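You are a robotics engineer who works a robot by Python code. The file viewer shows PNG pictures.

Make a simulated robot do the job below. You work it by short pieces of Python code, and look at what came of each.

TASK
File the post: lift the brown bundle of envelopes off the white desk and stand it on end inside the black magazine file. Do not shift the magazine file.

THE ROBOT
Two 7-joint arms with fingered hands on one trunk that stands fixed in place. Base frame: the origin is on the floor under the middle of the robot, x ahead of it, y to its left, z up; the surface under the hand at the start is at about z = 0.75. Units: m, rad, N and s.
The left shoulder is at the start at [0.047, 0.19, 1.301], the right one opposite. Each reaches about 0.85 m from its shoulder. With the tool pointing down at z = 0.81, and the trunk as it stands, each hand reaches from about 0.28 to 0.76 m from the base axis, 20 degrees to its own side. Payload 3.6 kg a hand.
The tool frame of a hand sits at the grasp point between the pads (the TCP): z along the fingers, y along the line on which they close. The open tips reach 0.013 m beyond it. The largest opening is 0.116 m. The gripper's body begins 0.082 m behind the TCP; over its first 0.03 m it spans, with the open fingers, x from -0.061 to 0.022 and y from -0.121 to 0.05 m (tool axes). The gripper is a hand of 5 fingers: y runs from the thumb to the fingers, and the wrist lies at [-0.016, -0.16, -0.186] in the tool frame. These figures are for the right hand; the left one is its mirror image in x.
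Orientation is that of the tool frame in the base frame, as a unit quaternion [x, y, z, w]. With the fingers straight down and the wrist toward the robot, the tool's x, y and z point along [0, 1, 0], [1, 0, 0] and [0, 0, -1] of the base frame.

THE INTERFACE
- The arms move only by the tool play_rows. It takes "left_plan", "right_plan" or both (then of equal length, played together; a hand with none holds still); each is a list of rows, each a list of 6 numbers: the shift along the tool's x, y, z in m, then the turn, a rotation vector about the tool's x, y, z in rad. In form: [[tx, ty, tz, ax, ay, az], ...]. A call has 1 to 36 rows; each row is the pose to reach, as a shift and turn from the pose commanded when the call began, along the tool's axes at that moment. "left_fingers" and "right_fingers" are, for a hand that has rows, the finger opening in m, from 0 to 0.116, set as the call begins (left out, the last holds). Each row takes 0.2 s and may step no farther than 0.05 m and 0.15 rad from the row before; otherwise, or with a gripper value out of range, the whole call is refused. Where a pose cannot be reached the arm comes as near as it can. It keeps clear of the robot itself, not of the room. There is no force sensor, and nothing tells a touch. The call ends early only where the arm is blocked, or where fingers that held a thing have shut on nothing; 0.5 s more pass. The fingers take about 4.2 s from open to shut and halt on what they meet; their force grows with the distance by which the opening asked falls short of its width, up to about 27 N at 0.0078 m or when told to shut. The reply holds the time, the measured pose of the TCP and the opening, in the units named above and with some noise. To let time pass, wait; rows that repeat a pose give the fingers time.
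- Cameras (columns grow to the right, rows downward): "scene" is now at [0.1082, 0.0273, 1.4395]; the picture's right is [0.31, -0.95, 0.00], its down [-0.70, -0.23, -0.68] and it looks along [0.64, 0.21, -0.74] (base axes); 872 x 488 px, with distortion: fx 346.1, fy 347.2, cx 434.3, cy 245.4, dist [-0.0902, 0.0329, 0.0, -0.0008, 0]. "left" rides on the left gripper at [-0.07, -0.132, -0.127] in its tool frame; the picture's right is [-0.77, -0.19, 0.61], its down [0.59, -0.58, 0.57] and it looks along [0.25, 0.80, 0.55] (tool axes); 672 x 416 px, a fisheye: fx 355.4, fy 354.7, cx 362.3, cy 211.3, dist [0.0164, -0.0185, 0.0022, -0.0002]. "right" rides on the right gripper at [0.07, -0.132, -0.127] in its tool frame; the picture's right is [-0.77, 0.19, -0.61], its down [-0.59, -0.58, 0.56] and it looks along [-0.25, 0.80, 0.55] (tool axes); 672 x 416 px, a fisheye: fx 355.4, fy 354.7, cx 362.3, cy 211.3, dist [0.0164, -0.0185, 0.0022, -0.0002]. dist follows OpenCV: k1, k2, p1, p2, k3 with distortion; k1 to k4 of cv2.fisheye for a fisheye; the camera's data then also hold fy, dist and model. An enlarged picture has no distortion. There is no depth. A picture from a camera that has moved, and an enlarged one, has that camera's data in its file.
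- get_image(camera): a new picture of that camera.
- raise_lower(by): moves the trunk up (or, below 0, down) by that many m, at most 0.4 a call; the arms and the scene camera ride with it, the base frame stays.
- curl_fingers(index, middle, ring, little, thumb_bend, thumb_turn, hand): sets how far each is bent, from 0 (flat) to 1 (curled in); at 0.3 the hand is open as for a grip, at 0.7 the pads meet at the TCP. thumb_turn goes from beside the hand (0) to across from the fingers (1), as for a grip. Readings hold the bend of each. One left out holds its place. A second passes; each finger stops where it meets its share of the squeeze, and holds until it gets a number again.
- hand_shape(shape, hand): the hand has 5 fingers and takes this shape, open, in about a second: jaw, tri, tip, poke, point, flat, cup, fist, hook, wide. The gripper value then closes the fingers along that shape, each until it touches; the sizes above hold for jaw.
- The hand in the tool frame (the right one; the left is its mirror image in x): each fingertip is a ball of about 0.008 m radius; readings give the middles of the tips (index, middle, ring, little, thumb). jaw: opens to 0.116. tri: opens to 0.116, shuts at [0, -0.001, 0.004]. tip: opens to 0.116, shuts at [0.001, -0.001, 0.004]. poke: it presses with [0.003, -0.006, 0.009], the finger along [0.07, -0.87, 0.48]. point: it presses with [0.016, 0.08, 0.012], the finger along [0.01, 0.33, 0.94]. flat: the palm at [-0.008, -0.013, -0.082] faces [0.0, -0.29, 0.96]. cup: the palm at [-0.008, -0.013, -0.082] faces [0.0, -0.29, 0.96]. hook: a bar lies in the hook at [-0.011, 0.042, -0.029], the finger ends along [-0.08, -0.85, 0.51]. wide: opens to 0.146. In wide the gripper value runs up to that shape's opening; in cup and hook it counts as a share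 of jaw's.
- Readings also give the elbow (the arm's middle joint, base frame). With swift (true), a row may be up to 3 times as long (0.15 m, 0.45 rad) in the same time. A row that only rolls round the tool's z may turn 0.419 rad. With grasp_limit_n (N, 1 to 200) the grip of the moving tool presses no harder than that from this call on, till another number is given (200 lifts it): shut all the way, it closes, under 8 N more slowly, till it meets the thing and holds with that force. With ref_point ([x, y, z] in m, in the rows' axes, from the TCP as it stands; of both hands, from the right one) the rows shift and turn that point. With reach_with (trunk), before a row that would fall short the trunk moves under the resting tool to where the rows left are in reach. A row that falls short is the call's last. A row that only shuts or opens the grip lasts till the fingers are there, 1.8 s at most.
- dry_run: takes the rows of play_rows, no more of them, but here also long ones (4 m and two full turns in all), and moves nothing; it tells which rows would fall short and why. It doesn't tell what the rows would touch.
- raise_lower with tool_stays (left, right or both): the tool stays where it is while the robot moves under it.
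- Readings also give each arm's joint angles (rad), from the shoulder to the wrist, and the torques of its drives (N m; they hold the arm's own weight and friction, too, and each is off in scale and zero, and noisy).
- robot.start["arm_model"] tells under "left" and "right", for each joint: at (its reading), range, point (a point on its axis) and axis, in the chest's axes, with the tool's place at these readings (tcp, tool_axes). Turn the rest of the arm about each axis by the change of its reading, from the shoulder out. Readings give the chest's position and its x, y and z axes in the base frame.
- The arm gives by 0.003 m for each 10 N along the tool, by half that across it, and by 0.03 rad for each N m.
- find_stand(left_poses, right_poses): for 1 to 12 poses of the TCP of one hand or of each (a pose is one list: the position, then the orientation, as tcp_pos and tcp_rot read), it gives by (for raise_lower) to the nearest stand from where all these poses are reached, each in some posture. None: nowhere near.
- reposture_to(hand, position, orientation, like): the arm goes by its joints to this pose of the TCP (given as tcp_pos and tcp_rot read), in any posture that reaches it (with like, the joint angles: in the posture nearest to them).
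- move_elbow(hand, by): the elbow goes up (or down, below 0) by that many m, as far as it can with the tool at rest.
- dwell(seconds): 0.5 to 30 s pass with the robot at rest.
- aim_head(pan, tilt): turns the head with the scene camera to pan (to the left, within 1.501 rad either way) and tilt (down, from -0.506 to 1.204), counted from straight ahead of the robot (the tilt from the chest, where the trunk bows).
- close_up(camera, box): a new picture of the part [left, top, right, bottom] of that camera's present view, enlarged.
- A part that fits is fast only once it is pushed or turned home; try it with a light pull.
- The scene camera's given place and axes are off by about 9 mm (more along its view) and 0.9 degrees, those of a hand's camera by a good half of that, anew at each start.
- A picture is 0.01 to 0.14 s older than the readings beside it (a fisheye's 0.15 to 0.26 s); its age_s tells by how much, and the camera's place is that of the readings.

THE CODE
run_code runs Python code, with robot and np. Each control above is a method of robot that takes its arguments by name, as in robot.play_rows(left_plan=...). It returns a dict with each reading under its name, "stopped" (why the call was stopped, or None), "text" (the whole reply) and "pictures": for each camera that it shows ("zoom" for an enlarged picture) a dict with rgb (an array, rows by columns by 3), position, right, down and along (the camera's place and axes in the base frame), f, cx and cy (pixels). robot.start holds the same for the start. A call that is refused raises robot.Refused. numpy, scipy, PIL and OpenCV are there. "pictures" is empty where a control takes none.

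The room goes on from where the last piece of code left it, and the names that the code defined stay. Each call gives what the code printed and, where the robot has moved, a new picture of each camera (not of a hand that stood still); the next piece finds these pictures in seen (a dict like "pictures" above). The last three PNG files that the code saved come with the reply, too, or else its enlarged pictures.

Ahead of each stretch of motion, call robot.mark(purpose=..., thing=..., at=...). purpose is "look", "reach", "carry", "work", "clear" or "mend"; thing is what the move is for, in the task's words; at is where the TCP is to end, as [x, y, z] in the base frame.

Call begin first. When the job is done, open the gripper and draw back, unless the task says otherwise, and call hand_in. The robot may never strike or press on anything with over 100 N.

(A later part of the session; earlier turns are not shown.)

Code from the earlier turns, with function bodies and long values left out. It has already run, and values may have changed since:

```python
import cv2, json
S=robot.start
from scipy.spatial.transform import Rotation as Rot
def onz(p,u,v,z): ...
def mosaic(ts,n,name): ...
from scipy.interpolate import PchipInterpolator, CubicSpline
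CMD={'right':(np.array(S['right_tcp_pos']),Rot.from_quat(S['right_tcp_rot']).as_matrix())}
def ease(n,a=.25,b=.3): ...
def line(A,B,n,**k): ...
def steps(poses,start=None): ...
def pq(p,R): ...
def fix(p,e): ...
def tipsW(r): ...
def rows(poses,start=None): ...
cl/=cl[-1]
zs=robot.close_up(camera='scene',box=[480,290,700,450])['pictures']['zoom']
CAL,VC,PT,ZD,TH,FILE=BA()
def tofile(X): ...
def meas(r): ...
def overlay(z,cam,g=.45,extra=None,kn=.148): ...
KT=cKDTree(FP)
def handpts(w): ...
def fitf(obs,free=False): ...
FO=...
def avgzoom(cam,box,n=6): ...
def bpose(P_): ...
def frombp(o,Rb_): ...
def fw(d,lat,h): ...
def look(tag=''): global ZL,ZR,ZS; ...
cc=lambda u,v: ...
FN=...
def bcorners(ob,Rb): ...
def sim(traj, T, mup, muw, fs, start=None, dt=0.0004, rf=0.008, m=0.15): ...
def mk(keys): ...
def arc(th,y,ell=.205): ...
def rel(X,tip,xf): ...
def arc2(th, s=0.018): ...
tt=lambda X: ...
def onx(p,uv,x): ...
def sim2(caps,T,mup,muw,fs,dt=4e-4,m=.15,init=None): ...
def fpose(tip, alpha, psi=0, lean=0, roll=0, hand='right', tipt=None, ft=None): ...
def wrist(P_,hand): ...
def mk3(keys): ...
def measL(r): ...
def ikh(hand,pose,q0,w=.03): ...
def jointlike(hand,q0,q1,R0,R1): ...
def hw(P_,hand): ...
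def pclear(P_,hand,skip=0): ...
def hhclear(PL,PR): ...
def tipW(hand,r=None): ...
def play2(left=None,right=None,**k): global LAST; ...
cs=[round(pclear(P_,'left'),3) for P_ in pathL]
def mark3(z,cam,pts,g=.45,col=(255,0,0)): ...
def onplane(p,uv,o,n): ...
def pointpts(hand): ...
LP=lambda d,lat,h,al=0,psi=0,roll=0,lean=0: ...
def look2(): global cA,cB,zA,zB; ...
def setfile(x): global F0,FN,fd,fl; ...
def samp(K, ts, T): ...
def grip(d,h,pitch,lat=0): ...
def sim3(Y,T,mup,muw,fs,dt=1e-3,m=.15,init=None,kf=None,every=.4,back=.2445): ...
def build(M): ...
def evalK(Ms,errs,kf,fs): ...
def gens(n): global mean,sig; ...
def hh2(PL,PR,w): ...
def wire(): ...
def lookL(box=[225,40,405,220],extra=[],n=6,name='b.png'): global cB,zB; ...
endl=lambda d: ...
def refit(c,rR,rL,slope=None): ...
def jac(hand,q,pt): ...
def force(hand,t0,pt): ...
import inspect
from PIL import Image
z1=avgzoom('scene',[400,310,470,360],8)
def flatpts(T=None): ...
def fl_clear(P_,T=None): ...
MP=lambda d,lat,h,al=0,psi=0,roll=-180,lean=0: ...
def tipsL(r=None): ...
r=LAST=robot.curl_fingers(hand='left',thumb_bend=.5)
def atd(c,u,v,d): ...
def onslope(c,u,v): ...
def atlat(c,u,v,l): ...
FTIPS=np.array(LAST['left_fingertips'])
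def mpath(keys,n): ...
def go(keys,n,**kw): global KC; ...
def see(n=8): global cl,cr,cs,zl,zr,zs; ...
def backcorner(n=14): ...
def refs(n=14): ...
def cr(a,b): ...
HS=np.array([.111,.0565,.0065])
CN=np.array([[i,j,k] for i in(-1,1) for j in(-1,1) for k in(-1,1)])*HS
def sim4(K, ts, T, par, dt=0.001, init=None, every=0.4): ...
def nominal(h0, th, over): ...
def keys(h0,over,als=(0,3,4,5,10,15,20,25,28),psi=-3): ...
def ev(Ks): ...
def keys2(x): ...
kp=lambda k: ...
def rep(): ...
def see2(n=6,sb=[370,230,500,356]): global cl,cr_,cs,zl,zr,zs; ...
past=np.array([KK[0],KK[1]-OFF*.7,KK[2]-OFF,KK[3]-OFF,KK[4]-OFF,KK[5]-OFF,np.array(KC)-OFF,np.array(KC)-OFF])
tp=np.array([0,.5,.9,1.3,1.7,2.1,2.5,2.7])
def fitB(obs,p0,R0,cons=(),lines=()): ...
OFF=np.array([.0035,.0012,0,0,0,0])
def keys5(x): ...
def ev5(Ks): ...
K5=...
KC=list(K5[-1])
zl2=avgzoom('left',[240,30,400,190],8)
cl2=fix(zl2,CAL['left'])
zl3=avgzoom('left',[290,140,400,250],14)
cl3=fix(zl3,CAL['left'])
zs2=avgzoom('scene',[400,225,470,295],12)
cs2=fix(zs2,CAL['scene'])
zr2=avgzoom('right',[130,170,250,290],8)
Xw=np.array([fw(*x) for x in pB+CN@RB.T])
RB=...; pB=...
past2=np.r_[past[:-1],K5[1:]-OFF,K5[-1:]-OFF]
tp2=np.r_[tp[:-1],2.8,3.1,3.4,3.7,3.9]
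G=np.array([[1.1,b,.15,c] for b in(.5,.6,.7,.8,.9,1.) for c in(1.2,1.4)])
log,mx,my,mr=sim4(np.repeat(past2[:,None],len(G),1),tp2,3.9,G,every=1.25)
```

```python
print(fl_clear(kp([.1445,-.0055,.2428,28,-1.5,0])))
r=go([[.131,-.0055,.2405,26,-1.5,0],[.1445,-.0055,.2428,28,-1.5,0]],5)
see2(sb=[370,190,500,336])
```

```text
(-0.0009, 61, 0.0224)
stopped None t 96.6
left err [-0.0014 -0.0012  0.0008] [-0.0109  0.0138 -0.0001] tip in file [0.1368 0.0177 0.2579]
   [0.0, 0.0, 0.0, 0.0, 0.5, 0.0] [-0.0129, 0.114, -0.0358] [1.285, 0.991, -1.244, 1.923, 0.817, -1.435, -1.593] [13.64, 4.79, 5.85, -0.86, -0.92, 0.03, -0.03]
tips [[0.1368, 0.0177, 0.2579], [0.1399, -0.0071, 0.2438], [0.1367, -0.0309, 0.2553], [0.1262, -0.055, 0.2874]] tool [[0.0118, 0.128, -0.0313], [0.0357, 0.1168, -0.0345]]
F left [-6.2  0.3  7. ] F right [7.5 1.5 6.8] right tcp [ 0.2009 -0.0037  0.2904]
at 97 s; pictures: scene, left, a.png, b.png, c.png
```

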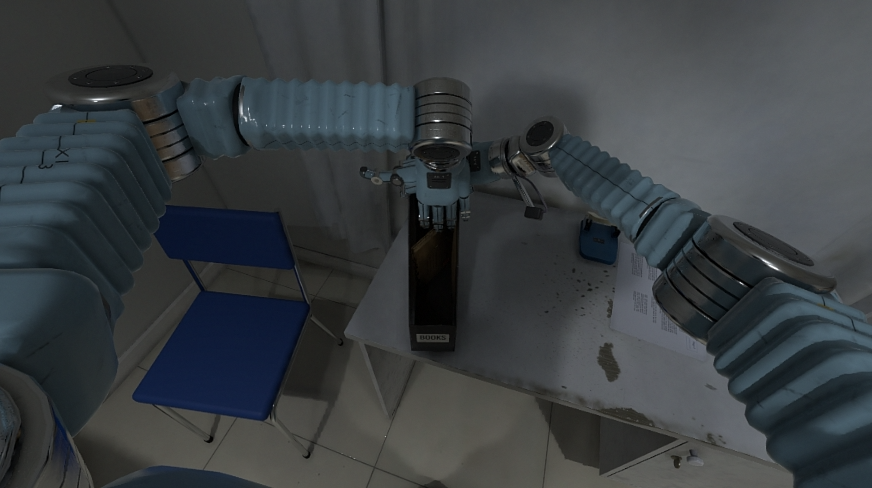

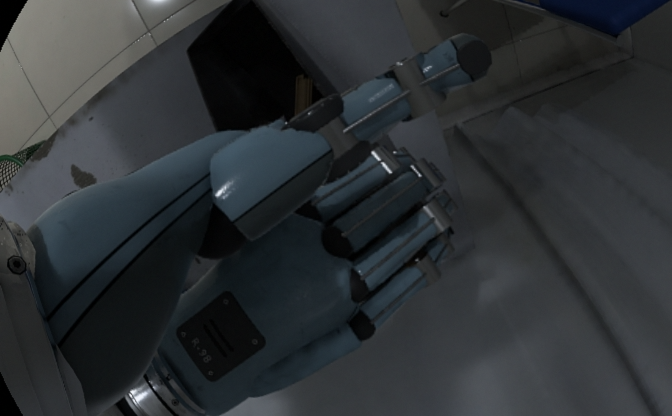

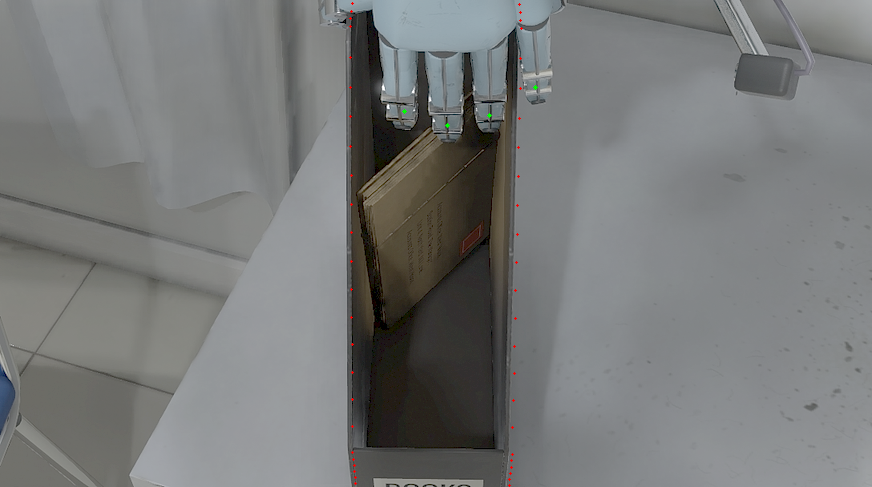

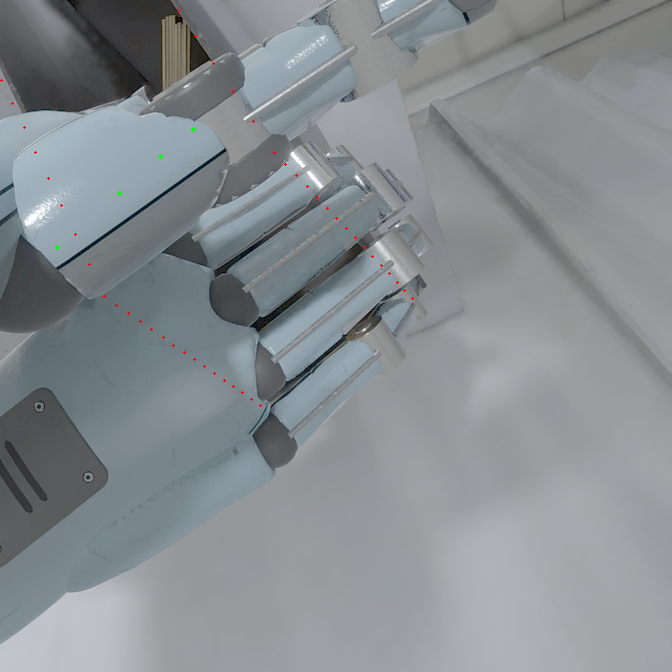

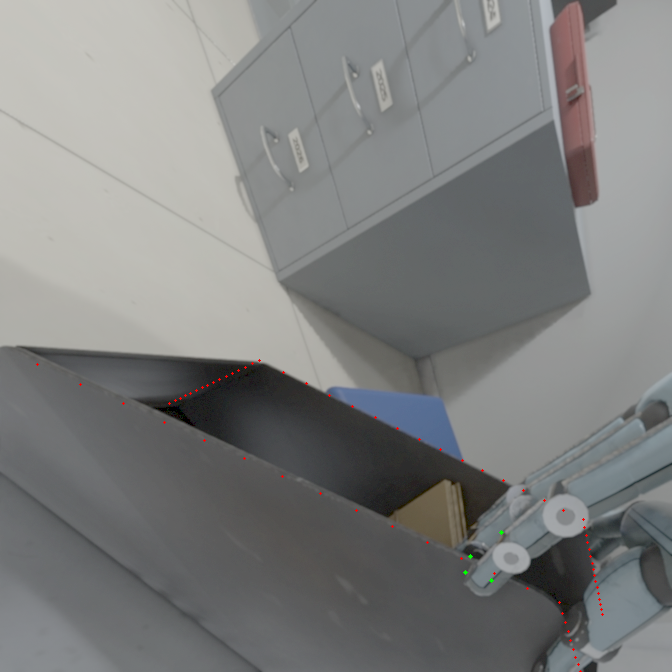

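```python
pB,RB=fitB([(cs,6,357,193),(cs,7,369,208),(cs,3,387,329),(cl,6,182,15),(cl,7,162,17),(cr_,6,461,483),(cr_,7,444,480)],pB,RB,[(0,0,.248),(1,1,-.0425)],[(cs,6,4,428,130),(cs,3,1,487,238)])
print((tofile(tipsL())[:3]-pB)@RB)
def rightpts(w=.0986):
    g=list(handpts(w))
    for x in(.010,-.01,-.029,-.047):
        a=np.array([x,.02,-.088]);b=np.array([x*.8,-.08,-.135]);g+=[np.r_[a+(b-a)*s,.016+.006*s] for s in np.linspace(0,1,7)]
    g+=[(-.016,-.11,-.155,.04),(.035,-.12,-.14,.015)];return np.array(g)
def flatpts2():
    h=flatpts();kn=np.array([-.048,-.021,-.081]);b=np.array([-.012,-.05,-.1])
    h[80:85]=[np.r_[FTIPS[4]+(kn-FTIPS[4])*s,.011+.005*s] for s in np.linspace(0,1,5)];h[85:90]=[np.r_[kn+(b-kn)*s,.016+.004*s] for s in np.linspace(0,1,5)]
    h[60:74,0]=np.linspace(.0603,.055,14);h[60:74,3]=.008;return h
def clr(P_,B=None):
    h=flatpts2();X=P_[0]+h[:,:3]@P_[1].T;Xf=tofile(X);c=KT.query(Xf-OFF[:3])[0]-h[:,3]-.0015;g=rightpts();PR=meas(LAST);Y=PR[0]+g[:,:3]@PR[1].T
    D=np.linalg.norm(X[:,None]-Y[None],axis=2)-h[:,3][:,None]-g[None,:,3];out=['file',round(float(c.min()),4),int(c.argmin()),'rh',round(float(D.min()),4),[int(v) for v in np.unravel_index(D.argmin(),D.shape)]]
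    if B: q=(Xf-B[0])@B[1];b=np.linalg.norm(q-np.clip(q,-HS,HS),axis=1)-h[:,3];out+=['bundle',round(float(b.min()),4),int(b.argmin())]
    return out
kq=lambda k:MP(k[0],k[1],k[2],al=k[3],psi=k[4],roll=k[5])
K6=np.array([[*KC[:5],-180],[.130,-.005,.251,30,-1,-175],[.108,-.002,.248,40,0,-150],[.108,.001,.222,50,0,-135],[.135,.003,.211,54,0,-135],[.19,.003,.207,56,0,-135]])
q=np.array(LAST['left_joint angles']);f6=PchipInterpolator(np.arange(len(K6)),K6,axis=0)
for s in np.arange(0,5.01,.5):
    P_=kq(f6(s));q,_,e=ikh('left',P_,q);print(s,q.round(2),round(e,4),clr(P_,(pB,RB)))
print(tofile(P_[0]+FTIPS@P_[1].T))
```

```text
res [0.5 1.6 1.2 1.9 2.1 2.2 1.3] [ 0.3  1.9 -0.2 -0.6]
[[ 0.248 -0.033  0.033]
 [ 0.239 -0.043  0.031]
 [ 0.171  0.046  0.01 ]
 [ 0.162  0.036  0.007]
 [ 0.183 -0.034  0.246]
 [ 0.174 -0.043  0.243]
 [ 0.106  0.045  0.222]
 [ 0.097  0.036  0.22 ]] theta 73.02434085752569 tilt from vertical 16.9760434396611
[[ 0.1361  0.0087 -0.015 ]
 [ 0.1218 -0.0079  0.0036]
 [ 0.1338 -0.0246  0.0204]]
0.0 [ 1.28  0.99 -1.25  1.93  0.79 -1.44 -1.59] 0.0 ['file', 0.0006, 60, 'rh', 0.008, [74, 65], 'bundle', 0.0005, 20]
0.5 [ 1.28  1.   -1.24  1.96  0.79 -1.47 -1.54] 0.0 ['file', 0.004, 60, 'rh', 0.0116, [74, 66], 'bundle', 0.0079, 20]
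1.0 [ 1.27  1.   -1.24  2.02  0.75 -1.53 -1.44] 0.0001 ['file', 0.0051, 40, 'rh', 0.0192, [74, 66], 'bundle', 0.0126, 20]
1.5 [ 1.21  0.99 -1.22  2.13  0.64 -1.66 -1.18] 0.0002 ['file', 0.0074, 40, 'rh', 0.0333, [68, 66], 'bundle', 0.0172, 20]
2.0 [ 1.13  0.96 -1.22  2.24  0.49 -1.82 -0.88] 0.0003 ['file', 0.0123, 40, 'rh', 0.0396, [65, 65], 'bundle', 0.0198, 20]
2.5 [ 1.04  0.92 -1.25  2.28  0.31 -1.9  -0.68] 0.0002 ['file', 0.0161, 40, 'rh', 0.0492, [64, 64], 'bundle', 0.0119, 20]
3.0 [ 0.97  0.89 -1.31  2.28  0.15 -1.94 -0.57] 0.0002 ['file', 0.017, 0, 'rh', 0.0621, [64, 64], 'bundle', 0.0091, 20]
3.5 [ 0.96  0.88 -1.35  2.25  0.08 -1.92 -0.55] 0.0001 ['file', 0.012, 60, 'rh', 0.0654, [65, 64], 'bundle', 0.0035, 20]
4.0 [ 0.96  0.89 -1.37  2.2   0.04 -1.87 -0.54] 0.0 ['file', 0.0085, 60, 'rh', 0.0617, [67, 64], 'bundle', -0.008, 20]
4.5 [ 0.96  0.89 -1.37  2.13  0.02 -1.81 -0.54] 0.0 ['file', 0.0084, 62, 'rh', 0.0535, [74, 64], 'bundle', -0.0087, 3]
5.0 [ 0.98  0.9  -1.36  2.03  0.03 -1.71 -0.56] 0.0001 ['file', 0.0085, 66, 'rh', 0.032, [60, 48], 'bundle', -0.0069, 25]
[[ 0.1693  0.0219  0.2019]
 [ 0.19    0.003   0.207 ]
 [ 0.1904 -0.0134  0.2291]
 [ 0.1757 -0.026   0.2647]
 [ 0.0323  0.1106  0.2477]]
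at 97 s; pictures: none, as the robot has not moved
```

```python
def tosim(k):
    R=Rot.from_euler('z',k[4],degrees=True)*Rot.from_euler('y',-k[3],degrees=True)*Rot.from_euler('z',k[5]+180,degrees=True);a=R.as_euler('ZYX',degrees=True)
    return np.r_[np.array(k[:3])-OFF[:3]-[0,0,.004],-a[1],a[0],a[2]]
G=np.array([[a,b,.15,1.2] for a in(.15,.6,1.1) for b in(.5,.7,.9,1.05)])
for lat,roll,de in[(.003,-135,.184),(-.004,-145,.19),(.006,-125,.181)]:
    Kx=np.array([tosim(k) for k in[[.12,lat,.212,52,0,roll],[.14,lat,.211,54,0,roll],[de,lat,.209,56,0,roll],[de,lat,.209,56,0,roll],[.15,lat,.215,56,0,roll]]])
    log,mx,my,mr=sim4(np.repeat(Kx[:,None],len(G),1),[0,.5,1.8,2.1,2.6],2.8,G,init=(pB-OFF[:3]-[0,0,.0038],RB),every=.5)
    print(lat,roll,'th',log[-1]['th'].round(),'\n tilt',np.degrees(np.arccos(log[-1]['R'][:,2,0].clip(-1,1))).round(),'\n yaw',np.degrees(np.arctan2(log[-1]['R'][:,1,1],-log[-1]['R'][:,0,1])).round(),'\n F',mx.round(1))
```

```text
0.003 -135 th [90. 90. 82. 82. 90. 90. 90. 90. 90. 90. 90. 89.] 
 tilt [ 0.  0.  9. 13.  0.  0.  0.  0.  0.  0.  0.  1.] 
 yaw [44. 44. 27. 11. 44. 44. 44. 43. 44. 44. 44. 44.] 
 F [0.9 1.3 7.  9.4 1.  1.3 1.9 3.  1.1 1.8 2.2 2.8]
-0.004 -145 th [90. 90. 89. 82. 90. 90. 89. 88. 90. 90. 89. 89.] 
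 tilt [ 0.  0.  2. 14.  0.  0.  1.  2.  0.  0.  1.  1.] 
 yaw [44. 44. 24.  4. 44. 44. 44. 44. 44. 44. 44. 44.] 
 F [1.3 1.7 5.6 8.6 1.4 1.9 2.6 3.4 1.8 2.6 3.  3.6]
0.006 -125 th [90. 90. 82. 80. 90. 90. 90. 89. 90. 90. 90. 89.] 
 tilt [ 0.  0.  9. 12.  0.  0.  0.  1.  0.  0.  0.  1.] 
 yaw [44. 44. 27. 23. 44. 44. 44. 44. 44. 44. 44. 44.] 
 F [1.6 1.6 6.7 8.9 1.6 1.6 1.7 2.3 1.6 1.8 2.1 2.4]
at 97 s; pictures: none, as the robot has not moved
```

```python
K6=np.array([[*KC[:5],-180],[.134,-.005,.252,29,-1,-177],[.109,-.002,.248,38,0,-153],[.107,.001,.222,46,0,-135],[.135,.003,.212,50,0,-135],[.178,.003,.210,53,0,-135]])
f6=PchipInterpolator([0,.8,2.2,3.4,4.4,6.4],K6,axis=0);path=[kq(f6(s)) for s in 6.4*ease(20,a=.12,b=.25)]
print(steps(path,CMD['left']));
for p in path[::2]+path[-1:]: print(clr(p,(pB,RB)))
robot.mark(purpose='mend',thing='bundle of envelopes',at=[float(v) for v in path[-1][0]])
r=play2(left=path);KC=list(K6[-1]);rep();see2(sb=[370,190,500,336])
```

```text
(np.float64(0.021712266962804226), 0.14665519697815724)
['file', 0.001, 60, 'rh', 0.0083, [74, 66], 'bundle', 0.0028, 20]
['file', 0.0049, 40, 'rh', 0.0141, [74, 66], 'bundle', 0.0123, 20]
['file', 0.0072, 40, 'rh', 0.0309, [69, 66], 'bundle', 0.0167, 20]
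['file', 0.0118, 40, 'rh', 0.0386, [66, 65], 'bundle', 0.0189, 20]
['file', 0.0171, 60, 'rh', 0.0504, [65, 64], 'bundle', 0.0101, 20]
['file', 0.0123, 60, 'rh', 0.0601, [66, 64], 'bundle', 0.0061, 20]
['file', 0.0085, 60, 'rh', 0.0539, [68, 64], 'bundle', -0.008, 0]
['file', 0.0084, 61, 'rh', 0.0468, [74, 64], 'bundle', -0.0087, 3]
['file', 0.0085, 62, 'rh', 0.0394, [74, 64], 'bundle', -0.0087, 3]
['file', 0.0085, 64, 'rh', 0.0352, [74, 64], 'bundle', -0.0089, 4]
['file', 0.0085, 62, 'rh', 0.0347, [74, 64], 'bundle', -0.0089, 4]
stopped None t 100.7
left err [-0.0003 -0.0012 -0.0018] [-0.0054  0.0029  0.0022] tip in file [0.156  0.0204 0.2043]
   [0.0, 0.0, 0.0, 0.0, 0.5, 0.0] [-0.0129, 0.114, -0.0358] [1.004, 0.909, -1.349, 2.07, 0.119, -1.724, -0.567] [14.6, 4.73, 6.51, 1.84, -1.3, -0.25, 0.12]
tips [[0.156, 0.0204, 0.2043], [0.1768, 0.0008, 0.2078], [0.1792, -0.014, 0.2298], [0.1661, -0.0272, 0.2668]] tool [[-0.0129, 0.114, -0.0358], [0.0118, 0.128, -0.0313], [0.0357, 0.1168, -0.0345]]
F left [-0.8  0.  -3. ] F right [2.4 1.2 7.9] right tcp [ 0.1992 -0.0031  0.2904]
at 101 s; pictures: scene, left, a.png, b.png, c.png
```

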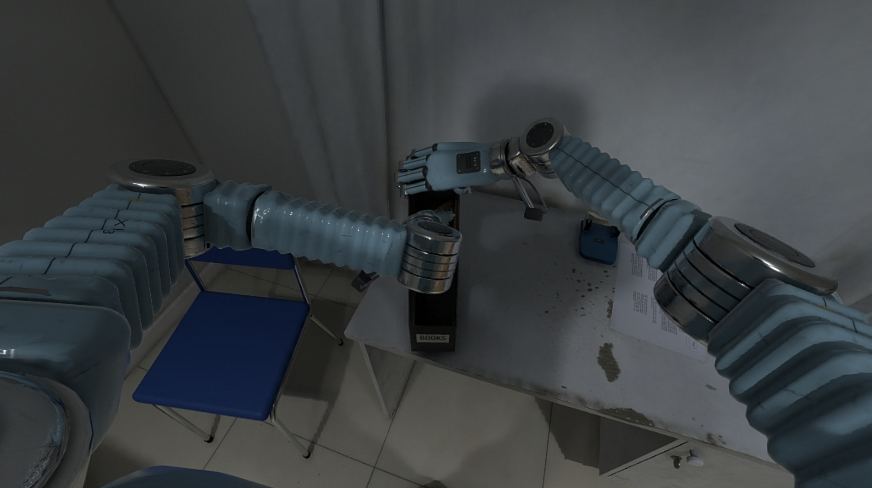

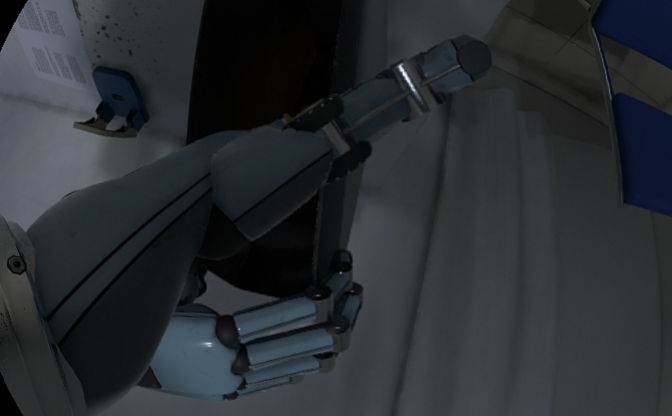

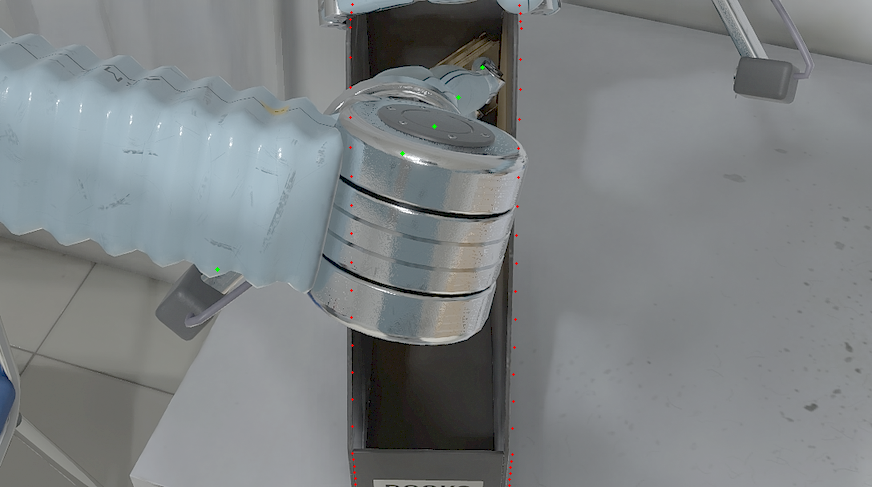

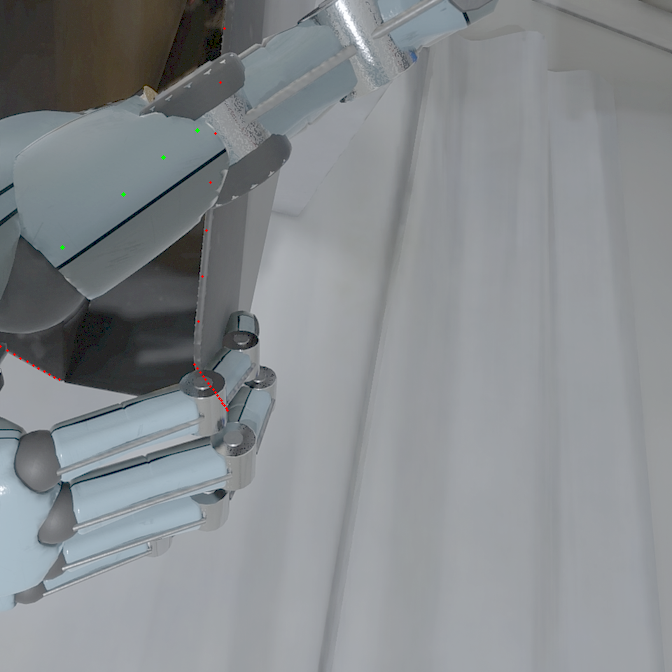

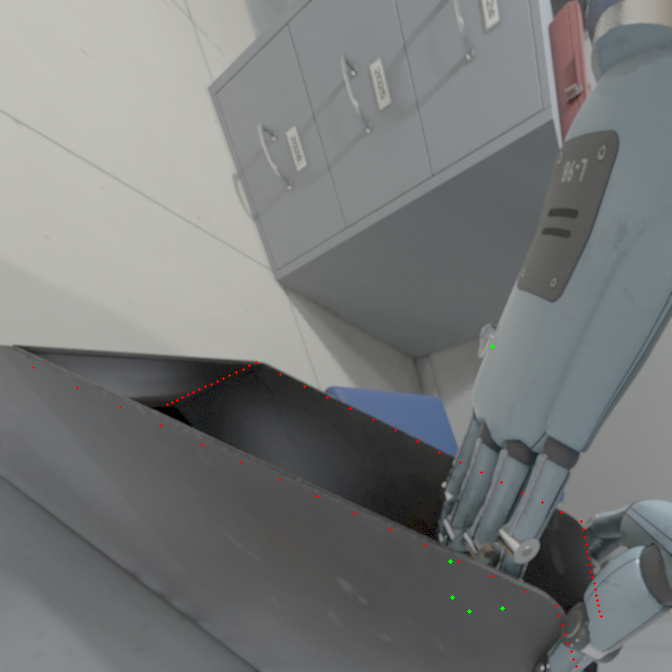

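```python
zs2=avgzoom('scene',[405,185,470,225],12);cs2=fix(zs2,CAL['scene']);zl2=avgzoom('left',[190,0,370,180],12);cl2=fix(zl2,CAL['left'])
Rup=np.stack([[0,0,1],[-.719,.695,0],np.cross([0,0,1],[-.719,.695,0])],1);pup=np.array([.2025,.001,.117]);Xw=np.array([fw(*x) for x in pup+CN@Rup.T]);print((pup+CN@Rup.T).round(3))
Image.fromarray(overlay(zs2,'scene',.4,Xw)).save('/tmp/a.png');Image.fromarray(overlay(zl2,'left',.35,np.r_[Xw,[Xw[3]+(Xw[7]-Xw[3])*s for s in np.linspace(0,1,12)]])).save('/tmp/b.png')
print(tofile(onz(cs,487,33,ZD+.229)))
```

```text
[[ 0.248 -0.034  0.006]
 [ 0.239 -0.043  0.006]
 [ 0.166  0.045  0.006]
 [ 0.157  0.036  0.006]
 [ 0.248 -0.034  0.228]
 [ 0.239 -0.043  0.228]
 [ 0.166  0.045  0.228]
 [ 0.157  0.036  0.228]]
[[ 0.2417 -0.0331  0.229 ]]
at 101 s; pictures: a.png, b.png
```

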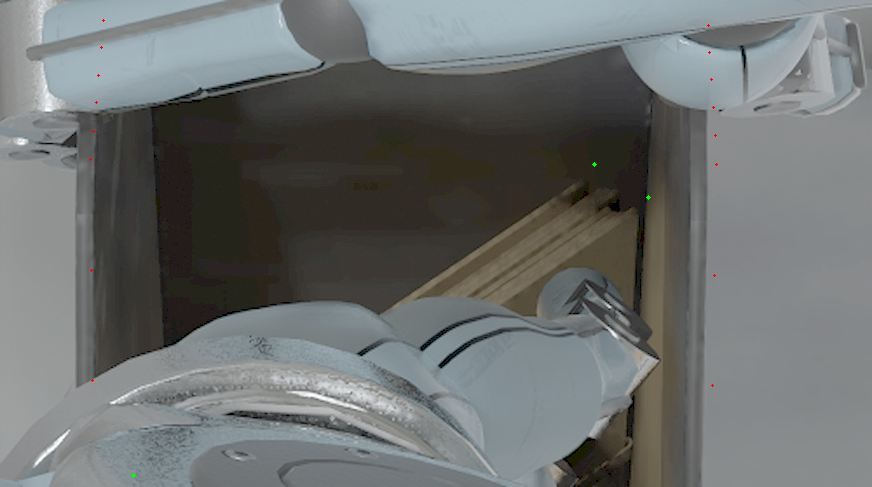

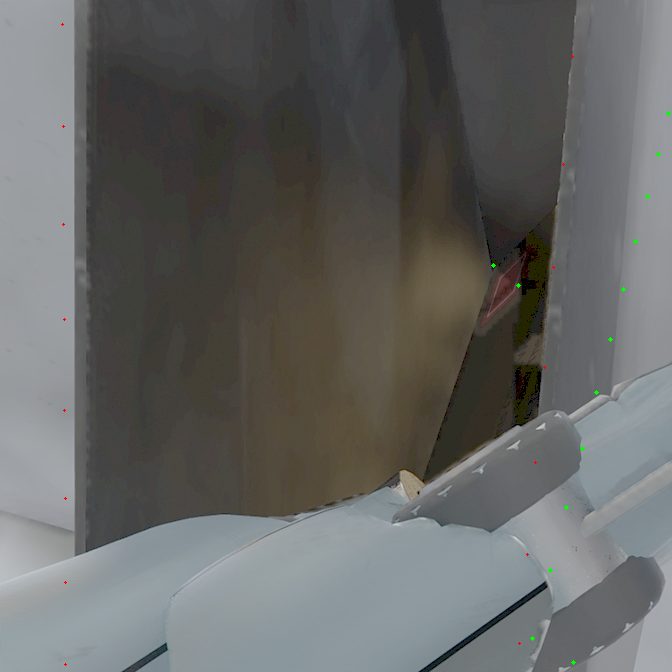

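```python
print(S['left_tcp_pos'],S['left_tcp_rot'],S['left_joint angles'],S['right_tcp_pos'],S['right_tcp_rot'])
def moved(P_,A,B,dz=0):
    Rz=Rot.from_euler('z',B[2]-A[2],degrees=True).as_matrix();return (np.array([B[0],B[1],dz])+Rz@(P_[0]-[A[0],A[1],0]),Rz@P_[1])
Fnow=np.array([.4295,.129,17.5]);PT=moved(meas(LAST),Fnow,FO);print(PT[0],CMD['right'][0],meas(LAST)[0],Rot.from_matrix(meas(LAST)[1]@CMD['right'][1].T).as_rotvec())
print(robot.dry_run(right_plan=rows(line(CMD['right'],PT,10),CMD['right']))['text'])
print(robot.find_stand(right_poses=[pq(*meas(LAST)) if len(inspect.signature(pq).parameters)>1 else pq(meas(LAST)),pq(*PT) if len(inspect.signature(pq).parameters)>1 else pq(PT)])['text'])
```

```text
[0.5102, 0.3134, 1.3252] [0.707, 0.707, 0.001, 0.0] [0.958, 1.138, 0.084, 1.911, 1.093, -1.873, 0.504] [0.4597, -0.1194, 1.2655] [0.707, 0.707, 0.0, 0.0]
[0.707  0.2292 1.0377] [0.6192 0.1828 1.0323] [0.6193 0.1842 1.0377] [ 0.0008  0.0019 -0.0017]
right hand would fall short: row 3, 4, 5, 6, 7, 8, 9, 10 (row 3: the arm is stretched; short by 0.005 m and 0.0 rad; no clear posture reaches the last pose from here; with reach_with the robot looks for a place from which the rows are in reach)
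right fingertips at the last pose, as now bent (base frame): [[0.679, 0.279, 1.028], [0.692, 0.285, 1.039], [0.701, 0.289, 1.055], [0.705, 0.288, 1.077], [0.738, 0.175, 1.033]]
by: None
at 101 s; pictures: scene
```

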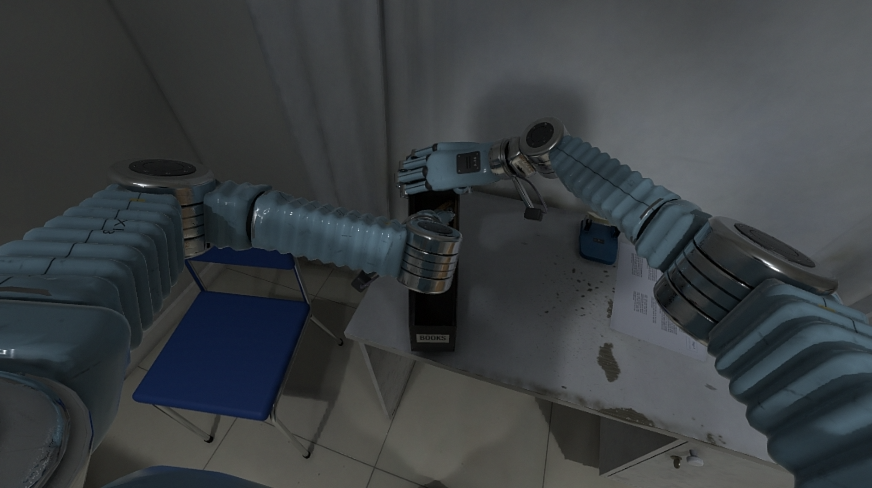

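```python
K7=np.array([KC,[.15,.001,.226,53,0,-135],[.085,.002,.28,53,0,-135],[.045,.06,.32,53,-3,-135],[.03,.15,.335,53,-10,-135]])
f7=PchipInterpolator([0,.035,.12,.2,.29],K7,axis=0);path=[kq(f7(s)) for s in .29*ease(12)]
print(steps(path,CMD['left']));q=np.array(LAST['left_joint angles'])
for p in path: q,pts,e=ikh('left',p,q);print(clr(p,(pup,Rup)),q.round(2))
Pm=meas(LAST);rp=line(CMD['right'],(CMD['right'][0]+[0,0,.0045],CMD['right'][1]),12)
robot.mark(purpose='clear',thing='bundle of envelopes',at=[float(v) for v in path[-1][0]])
r=play2(left=path,right=rp);KC=list(K7[-1]);rep()
zs=avgzoom('scene',[370,180,500,360],10);cs=fix(zs,CAL['scene']);Image.fromarray(overlay(zs,'scene',.45,Xw)).save('/tmp/a.png')
z1=avgzoom('scene',[400,310,470,360],8);c1=fix(z1,CAL['scene']);Image.fromarray(overlay(z1,'scene',.5)).save('/tmp/b.png')
```

```text
(np.float64(0.034757700311346215), 0.03842652164158033)
['file', 0.0078, 62, 'rh', 0.0347, [74, 64], 'bundle', 0.0059, 20] [ 1.    0.91 -1.35  2.09  0.11 -1.75 -0.57]
['file', 0.0066, 60, 'rh', 0.0389, [69, 64], 'bundle', 0.0186, 20] [ 1.01  0.91 -1.35  2.16  0.12 -1.81 -0.56]
['file', 0.0131, 60, 'rh', 0.0373, [64, 64], 'bundle', 0.0363, 20] [ 1.02  0.91 -1.34  2.25  0.14 -1.91 -0.56]
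['file', 0.0222, 0, 'rh', 0.0329, [60, 64], 'bundle', 0.0605, 20] [ 1.11  0.92 -1.4   2.35  0.22 -2.01 -0.47]
['file', 0.0435, 40, 'rh', 0.0346, [60, 65], 'bundle', 0.0859, 20] [ 1.44  0.91 -1.69  2.44  0.46 -2.01 -0.16]
['file', 0.0564, 20, 'rh', 0.0463, [60, 65], 'bundle', 0.1068, 20] [ 2.01  0.73 -2.23  2.51  0.75 -1.72  0.34]
['file', 0.0698, 20, 'rh', 0.0619, [40, 62], 'bundle', 0.1268, 20] [ 2.37  0.37 -2.57  2.51  0.9  -1.32  0.69]
['file', 0.0856, 20, 'rh', 0.0765, [40, 62], 'bundle', 0.1438, 20] [ 2.35  0.46 -2.57  2.51  0.92 -1.36  0.6 ]
['file', 0.104, 20, 'rh', 0.0954, [40, 62], 'bundle', 0.161, 20] [ 2.3   0.61 -2.57  2.51  0.89 -1.41  0.47]
['file', 0.1232, 20, 'rh', 0.114, [40, 11], 'bundle', 0.1779, 20] [ 2.29  0.87 -2.57  2.51  0.81 -1.41  0.23]
['file', 0.1371, 20, 'rh', 0.1273, [40, 10], 'bundle', 0.1897, 20] [ 2.7   2.57 -2.57  2.51  0.94 -1.19 -1.61]
['file', 0.1421, 20, 'rh', 0.1317, [40, 10], 'bundle', 0.1939, 20] [ 2.67  2.57 -2.57  2.51  0.91 -1.16 -1.61]
Traceback (most recent call last):
  File "code113", line 7, in <module>
    r=play2(left=path,right=rp);KC=list(K7[-1]);rep()
  File "code57", line 28, in play2
    if 'every row' not in d: raise RuntimeError(d)
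                             ^^^^^^^^^^^^^^^^^^^^^
RuntimeError: left hand would fall short: row 6, 7, 8, 9, 10, 11, 12 (row 6: joint 4, 6 at its end (1 is at the shoulder); short by 0.009 m and 0.0 rad; the last pose is in reach with the trunk moved by 0.15 m; with reach_with the robot looks for a place from which the rows are in reach)
left fingertips at the last pose, as now bent (base frame): [[0.387, 0.294, 1.078], [0.411, 0.277, 1.082], [0.415, 0.262, 1.103], [0.404, 0.247, 1.14], [0.243, 0.364, 1.131]]
right fingertips at the last pose, as now bent (base frame): [[0.597, 0.236, 1.027], [0.611, 0.24, 1.038], [0.621, 0.243, 1.054], [0.625, 0.241, 1.076], [0.644, 0.125, 1.033]]
at 101 s; pictures: scene
```

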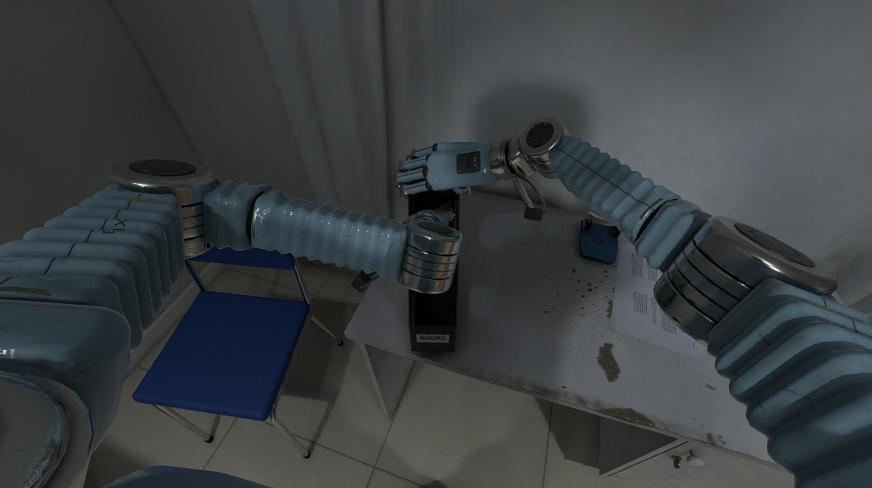

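```python
K7=np.array([KC,[.11,.002,.207,40,0,-135],[.04,.004,.222,27,0,-135],[.018,.07,.238,22,0,-135],[.03,.20,.25,22,0,-135]])
f7=PchipInterpolator([0,.08,.16,.23,.34],K7,axis=0);path=[kq(f7(s)) for s in .34*ease(13)]
print(steps(path,CMD['left']));q=np.array(LAST['left_joint angles']);cl_=[]
for p in path: q,pts,e=ikh('left',p,q);cl_.append(clr(p,(pup,Rup)));print(cl_[-1],q.round(2),pts[3].round(2))
assert min(c[1] for c in cl_)>.005 and min(c[4] for c in cl_)>.02
rp=line(CMD['right'],(CMD['right'][0]+[0,0,.0045],CMD['right'][1]),13)
robot.mark(purpose='clear',thing='bundle of envelopes',at=[float(v) for v in path[-1][0]])
r=play2(left=path,right=rp);KC=list(K7[-1]);rep()
zs=avgzoom('scene',[370,180,500,360],10);cs=fix(zs,CAL['scene']);Image.fromarray(overlay(zs,'scene',.45,Xw)).save('/tmp/a.png')
z1=avgzoom('scene',[400,310,470,360],8);c1=fix(z1,CAL['scene']);Image.fromarray(overlay(z1,'scene',.5)).save('/tmp/b.png')
```

```text
(np.float64(0.04004090815841199), 0.10329923438118274)
['file', 0.0082, 61, 'rh', 0.0352, [74, 64], 'bundle', 0.0058, 20] [ 1.01  0.92 -1.34  2.08  0.14 -1.73 -0.57] [0.27 0.38 1.23]
['file', 0.0078, 63, 'rh', 0.0403, [74, 64], 'bundle', 0.0188, 20] [ 1.01  0.92 -1.31  2.12  0.22 -1.75 -0.59] [0.27 0.38 1.23]
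['file', 0.0075, 60, 'rh', 0.0495, [74, 64], 'bundle', 0.0369, 20] [ 1.02  0.94 -1.27  2.17  0.33 -1.78 -0.61] [0.27 0.38 1.24]
['file', 0.0109, 60, 'rh', 0.0609, [68, 64], 'bundle', 0.0596, 20] [ 1.03  0.94 -1.22  2.21  0.46 -1.81 -0.63] [0.28 0.39 1.24]
['file', 0.0236, 40, 'rh', 0.0723, [68, 65], 'bundle', 0.0878, 40] [ 1.04  0.96 -1.16  2.25  0.62 -1.85 -0.64] [0.28 0.39 1.25]
['file', 0.0386, 40, 'rh', 0.0813, [67, 65], 'bundle', 0.1084, 40] [ 1.06  0.97 -1.11  2.28  0.75 -1.88 -0.64] [0.28 0.39 1.26]
['file', 0.0455, 20, 'rh', 0.0869, [65, 64], 'bundle', 0.1156, 40] [ 1.04  1.04 -1.05  2.32  0.84 -1.86 -0.67] [0.26 0.41 1.27]
['file', 0.0523, 40, 'rh', 0.0925, [61, 62], 'bundle', 0.1216, 40] [ 1.    1.19 -0.99  2.38  0.92 -1.79 -0.72] [0.23 0.44 1.29]
['file', 0.0642, 40, 'rh', 0.0984, [60, 11], 'bundle', 0.1302, 40] [ 0.94  1.34 -0.95  2.43  0.95 -1.7  -0.77] [0.2  0.46 1.31]
['file', 0.0879, 40, 'rh', 0.1087, [60, 9], 'bundle', 0.1459, 40] [ 0.89  1.5  -0.93  2.45  0.97 -1.57 -0.83] [0.16 0.48 1.33]
['file', 0.1135, 60, 'rh', 0.1197, [60, 7], 'bundle', 0.1633, 60] [ 0.83  1.65 -0.92  2.45  1.   -1.42 -0.89] [0.12 0.49 1.36]
['file', 0.1305, 60, 'rh', 0.1289, [60, 7], 'bundle', 0.1757, 60] [ 0.8   1.75 -0.92  2.43  1.01 -1.31 -0.94] [0.1  0.49 1.38]
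['file', 0.1369, 60, 'rh', 0.1327, [60, 7], 'bundle', 0.1801, 60] [ 0.79  1.78 -0.93  2.42  1.02 -1.27 -0.96] [0.09 0.49 1.39]
stopped None t 104.2
left err [-0.002  -0.0006 -0.0005] [-0.0002  0.0028 -0.0013] tip in file [0.0076 0.219  0.2569]
   [0.0, 0.0, 0.0, 0.0, 0.5, 0.0] [-0.0129, 0.114, -0.0358] [0.819, 1.791, -0.955, 2.428, 1.023, -1.271, -0.951] [8.33, 6.82, 5.87, -0.77, -0.54, 0.0, 0.0]
right err [0.0003 0.0015 0.0012] [-0.0005  0.0017  0.0021] tip in file [0.1936 0.0544 0.2823]
   [0.36, 0.36, 0.37, 0.4, 0.37, 0.98] [0.0082, 0.0577, 0.0043] [1.286, 0.258, -1.108, 0.791, 2.096, -0.764, -1.899] [11.61, 4.84, 6.44, 1.66, 0.06, 0.28, 0.08]
tips [[0.0076, 0.219, 0.2569], [0.027, 0.1993, 0.2492], [0.0404, 0.1844, 0.2668], [0.0481, 0.1711, 0.3052]] tool [[-0.0129, 0.114, -0.0358], [0.0118, 0.128, -0.0313], [0.0357, 0.1168, -0.0345]]
F left [-6.7 -0.8 14.3] F right [-0.   2.1  2.8] right tcp [ 0.1994 -0.0031  0.2907]
at 104 s; pictures: scene, left, a.png, b.png
```

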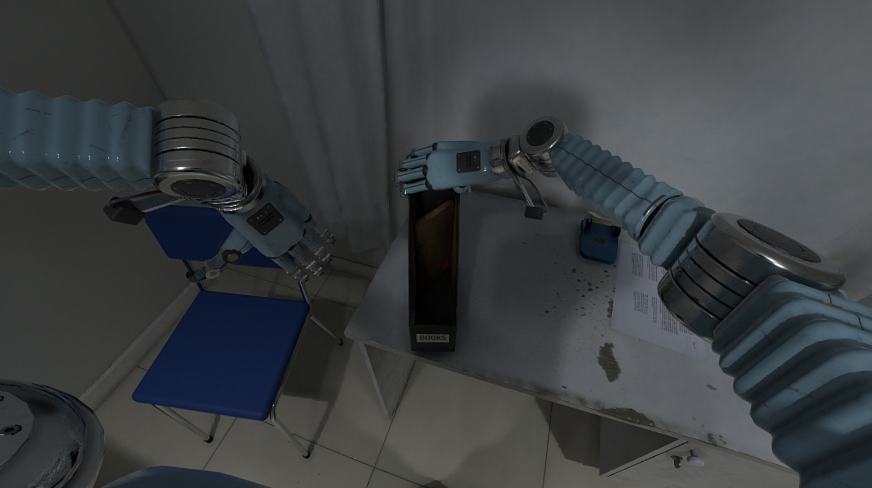

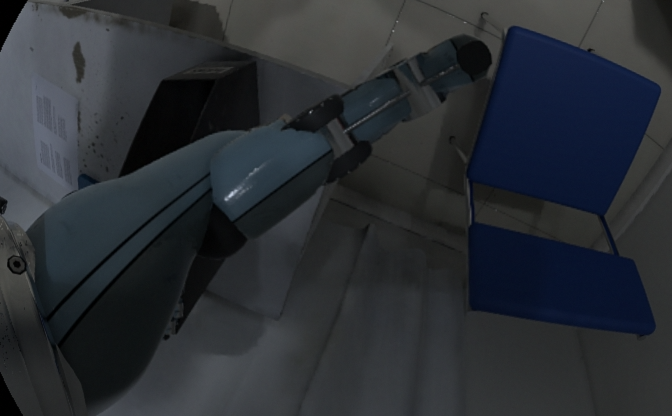

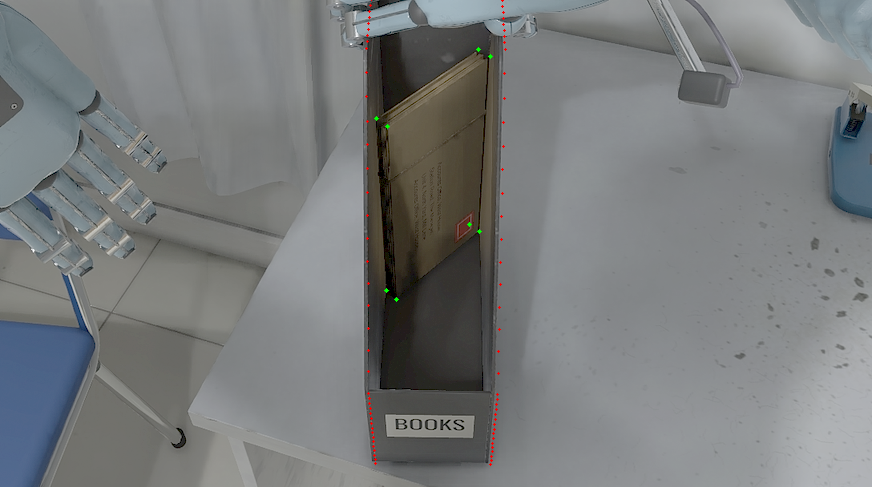

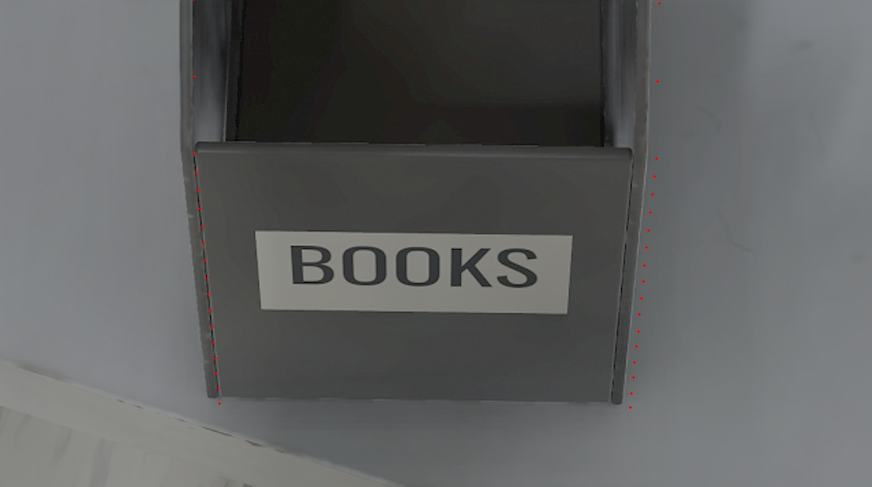

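```python
x=fitf([(c1,'FBL',207,397),(c1,'FBR',623,404),(c1,'FTL',184,150),(c1,'FTR',646,156)]);setfile([x[0],x[1],17.2])
K8=np.array([[.1975,.290,38,-.005],[.13,.275,42,-.006],[.05,.165,50,-.006],[.023,.082,55,-.006]]);f8=PchipInterpolator([0,.07,.2,.29],K8,axis=0);path=[grip(*f8(s)) for s in .29*ease(11)]
print(steps(path,CMD['right']),tofile(CMD['right'][0]));q=np.array(LAST['right_joint angles'])
def rclr(P_,w):
    g=rightpts(w);X=P_[0]+g[:,:3]@P_[1].T;c=KT.query(tofile(X))[0]-g[:,3]-.0015;h=flatpts2();PL=measL(LAST);Y=PL[0]+h[:,:3]@PL[1].T
    return round(float(c.min()),4),int(c.argmin()),'desk',round(float((X[:,2]-g[:,3]).min()-ZD),3),'lh',round(float((np.linalg.norm(X[:,None]-Y[None],axis=2)-g[:,3][:,None]-h[None,:,3]).min()),3)
for p in path: q,pts,e=ikh('right',p,q);print(rclr(p,.135),q.round(2),pts[3].round(2),round(e,4))
PT=moved(path[-1],FN,FO);print(robot.dry_run(right_plan=rows(path+line(path[-1],PT,6),CMD['right']))['text']);print(ikh('right',PT,q)[0])
```

```text
file [ 0.4285  0.1295 17.2035] res [0.9 0.7 0.4 0.3]
(np.float64(0.03832319901324856), 0.03885732830532656) [[ 0.1979 -0.0055  0.2895]]
(0.009, 10, 'desk', 0.271, 'lh', 0.121) [ 1.26  0.33 -1.17  0.96  2.04 -0.65 -1.77] [ 0.35 -0.2   1.23] 0.0005
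(0.0148, 0, 'desk', 0.267, 'lh', 0.102) [ 1.24  0.43 -1.23  1.17  1.98 -0.54 -1.66] [ 0.34 -0.23  1.23] 0.0005
(0.0145, 24, 'desk', 0.258, 'lh', 0.085) [ 1.22  0.52 -1.31  1.36  1.89 -0.41 -1.55] [ 0.34 -0.26  1.23] 0.0006
(0.0145, 0, 'desk', 0.241, 'lh', 0.078) [ 1.2   0.58 -1.4   1.48  1.79 -0.28 -1.45] [ 0.33 -0.27  1.23] 0.0007
(0.0145, 12, 'desk', 0.213, 'lh', 0.077) [ 1.19  0.6  -1.51  1.55  1.66 -0.14 -1.35] [ 0.33 -0.28  1.23] 0.0016
(0.0145, 0, 'desk', 0.18, 'lh', 0.079) [ 1.03  0.59 -1.43  1.57  1.38 -0.15 -1.25] [ 0.31 -0.29  1.19] 0.0023
(0.0145, 0, 'desk', 0.148, 'lh', 0.089) [ 0.93  0.57 -1.42  1.55  1.28 -0.11 -1.28] [ 0.29 -0.3   1.16] 0.0005
(0.0145, 0, 'desk', 0.118, 'lh', 0.102) [ 0.89  0.55 -1.47  1.51  1.25 -0.01 -1.31] [ 0.28 -0.29  1.14] 0.0003
(0.0145, 24, 'desk', 0.09, 'lh', 0.121) [ 0.87  0.52 -1.56  1.44  1.22  0.1  -1.3 ] [ 0.28 -0.29  1.14] 0.0005
(0.0114, 21, 'desk', 0.07, 'lh', 0.134) [ 0.87  0.49 -1.62  1.38  1.18  0.18 -1.28] [ 0.28 -0.28  1.13] 0.0003
(0.0095, 21, 'desk', 0.063, 'lh', 0.139) [ 0.86  0.48 -1.64  1.35  1.17  0.21 -1.27] [ 0.27 -0.28  1.13] 0.0001
every row is in reach
right fingertips at the last pose, as now bent (base frame): [[0.525, 0.206, 0.819], [0.535, 0.21, 0.833], [0.54, 0.213, 0.852], [0.537, 0.208, 0.874], [0.579, 0.1, 0.826]]
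[ 1.1277  0.1105 -2.1236  0.5664  0.8299  0.7111 -0.3662]
at 104 s; pictures: scene
```

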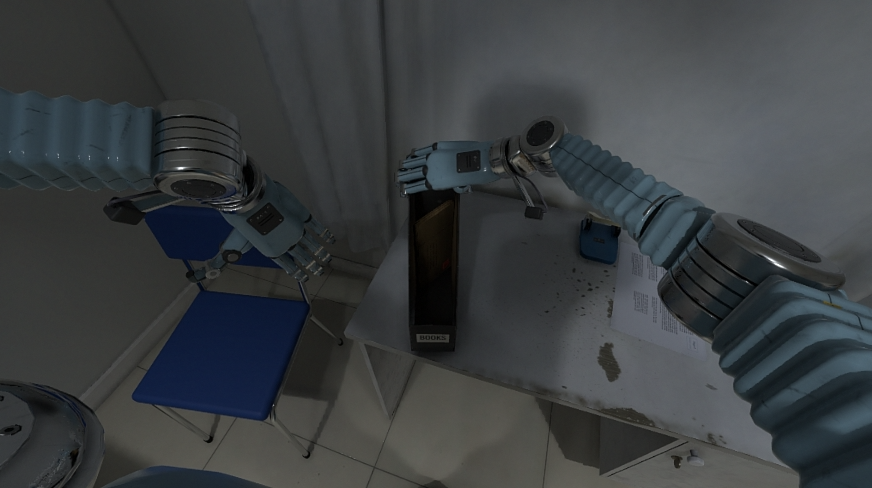

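```python
K8[-1]=[.023,.090,55,-.005];f8=PchipInterpolator([0,.07,.2,.28],K8,axis=0);path=[grip(*f8(s)) for s in .28*ease(11)]
robot.mark(purpose='mend',thing='magazine file',at=[float(v) for v in path[-1][0]])
r=LAST=robot.hand_shape(shape='wide',hand='right');print(r['t'],r['right_gripper_width'],r['right_fingertips'],tofile(tipsW(r)))
assert r['right_gripper_width']>.115
r=play2(right=path);print(r['right_gripper_width'],tofile(tipsW(r)))
zs=avgzoom('scene',[370,180,500,370],8);cs=fix(zs,CAL['scene']);Image.fromarray(overlay(zs,'scene',.45,Xw)).save('/tmp/a.png')
zr=avgzoom('right',[140,0,556,416],6);Image.fromarray(overlay(zr,'right',.45,tipsW(r))).save('/tmp/b.png')
```

```text
105.1 0.1373 [[0.0086, 0.0791, -0.0034], [-0.0102, 0.0783, -0.0032], [-0.0276, 0.0787, -0.0081], [-0.0451, 0.0769, -0.0307], [-0.0006, -0.0781, -0.0018]] [[ 0.1866  0.073   0.2855]
 [ 0.2016  0.0728  0.2969]
 [ 0.2123  0.0736  0.3115]
 [ 0.2122  0.0719  0.34  ]
 [ 0.2007 -0.0838  0.2901]]
stopped None t 107.9
right err [-0.0003  0.0007 -0.0017] [-0.0026 -0.0039  0.0015] tip in file [0.0133 0.0772 0.0829]
   [0.22, 0.23, 0.22, 0.16, 0.38, 0.97] [0.0096, 0.0815, -0.0049] [0.843, 0.492, -1.592, 1.382, 1.152, 0.168, -1.286] [8.52, 1.41, 8.44, 6.06, -0.1, 1.67, 0.14]
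0.145 [[ 0.0133  0.0772  0.0829]
 [ 0.0242  0.0766  0.0995]
 [ 0.0312  0.0779  0.1156]
 [ 0.0223  0.0741  0.1432]
 [ 0.0197 -0.0844  0.091 ]]
at 108 s; pictures: scene, right, a.png, b.png
```

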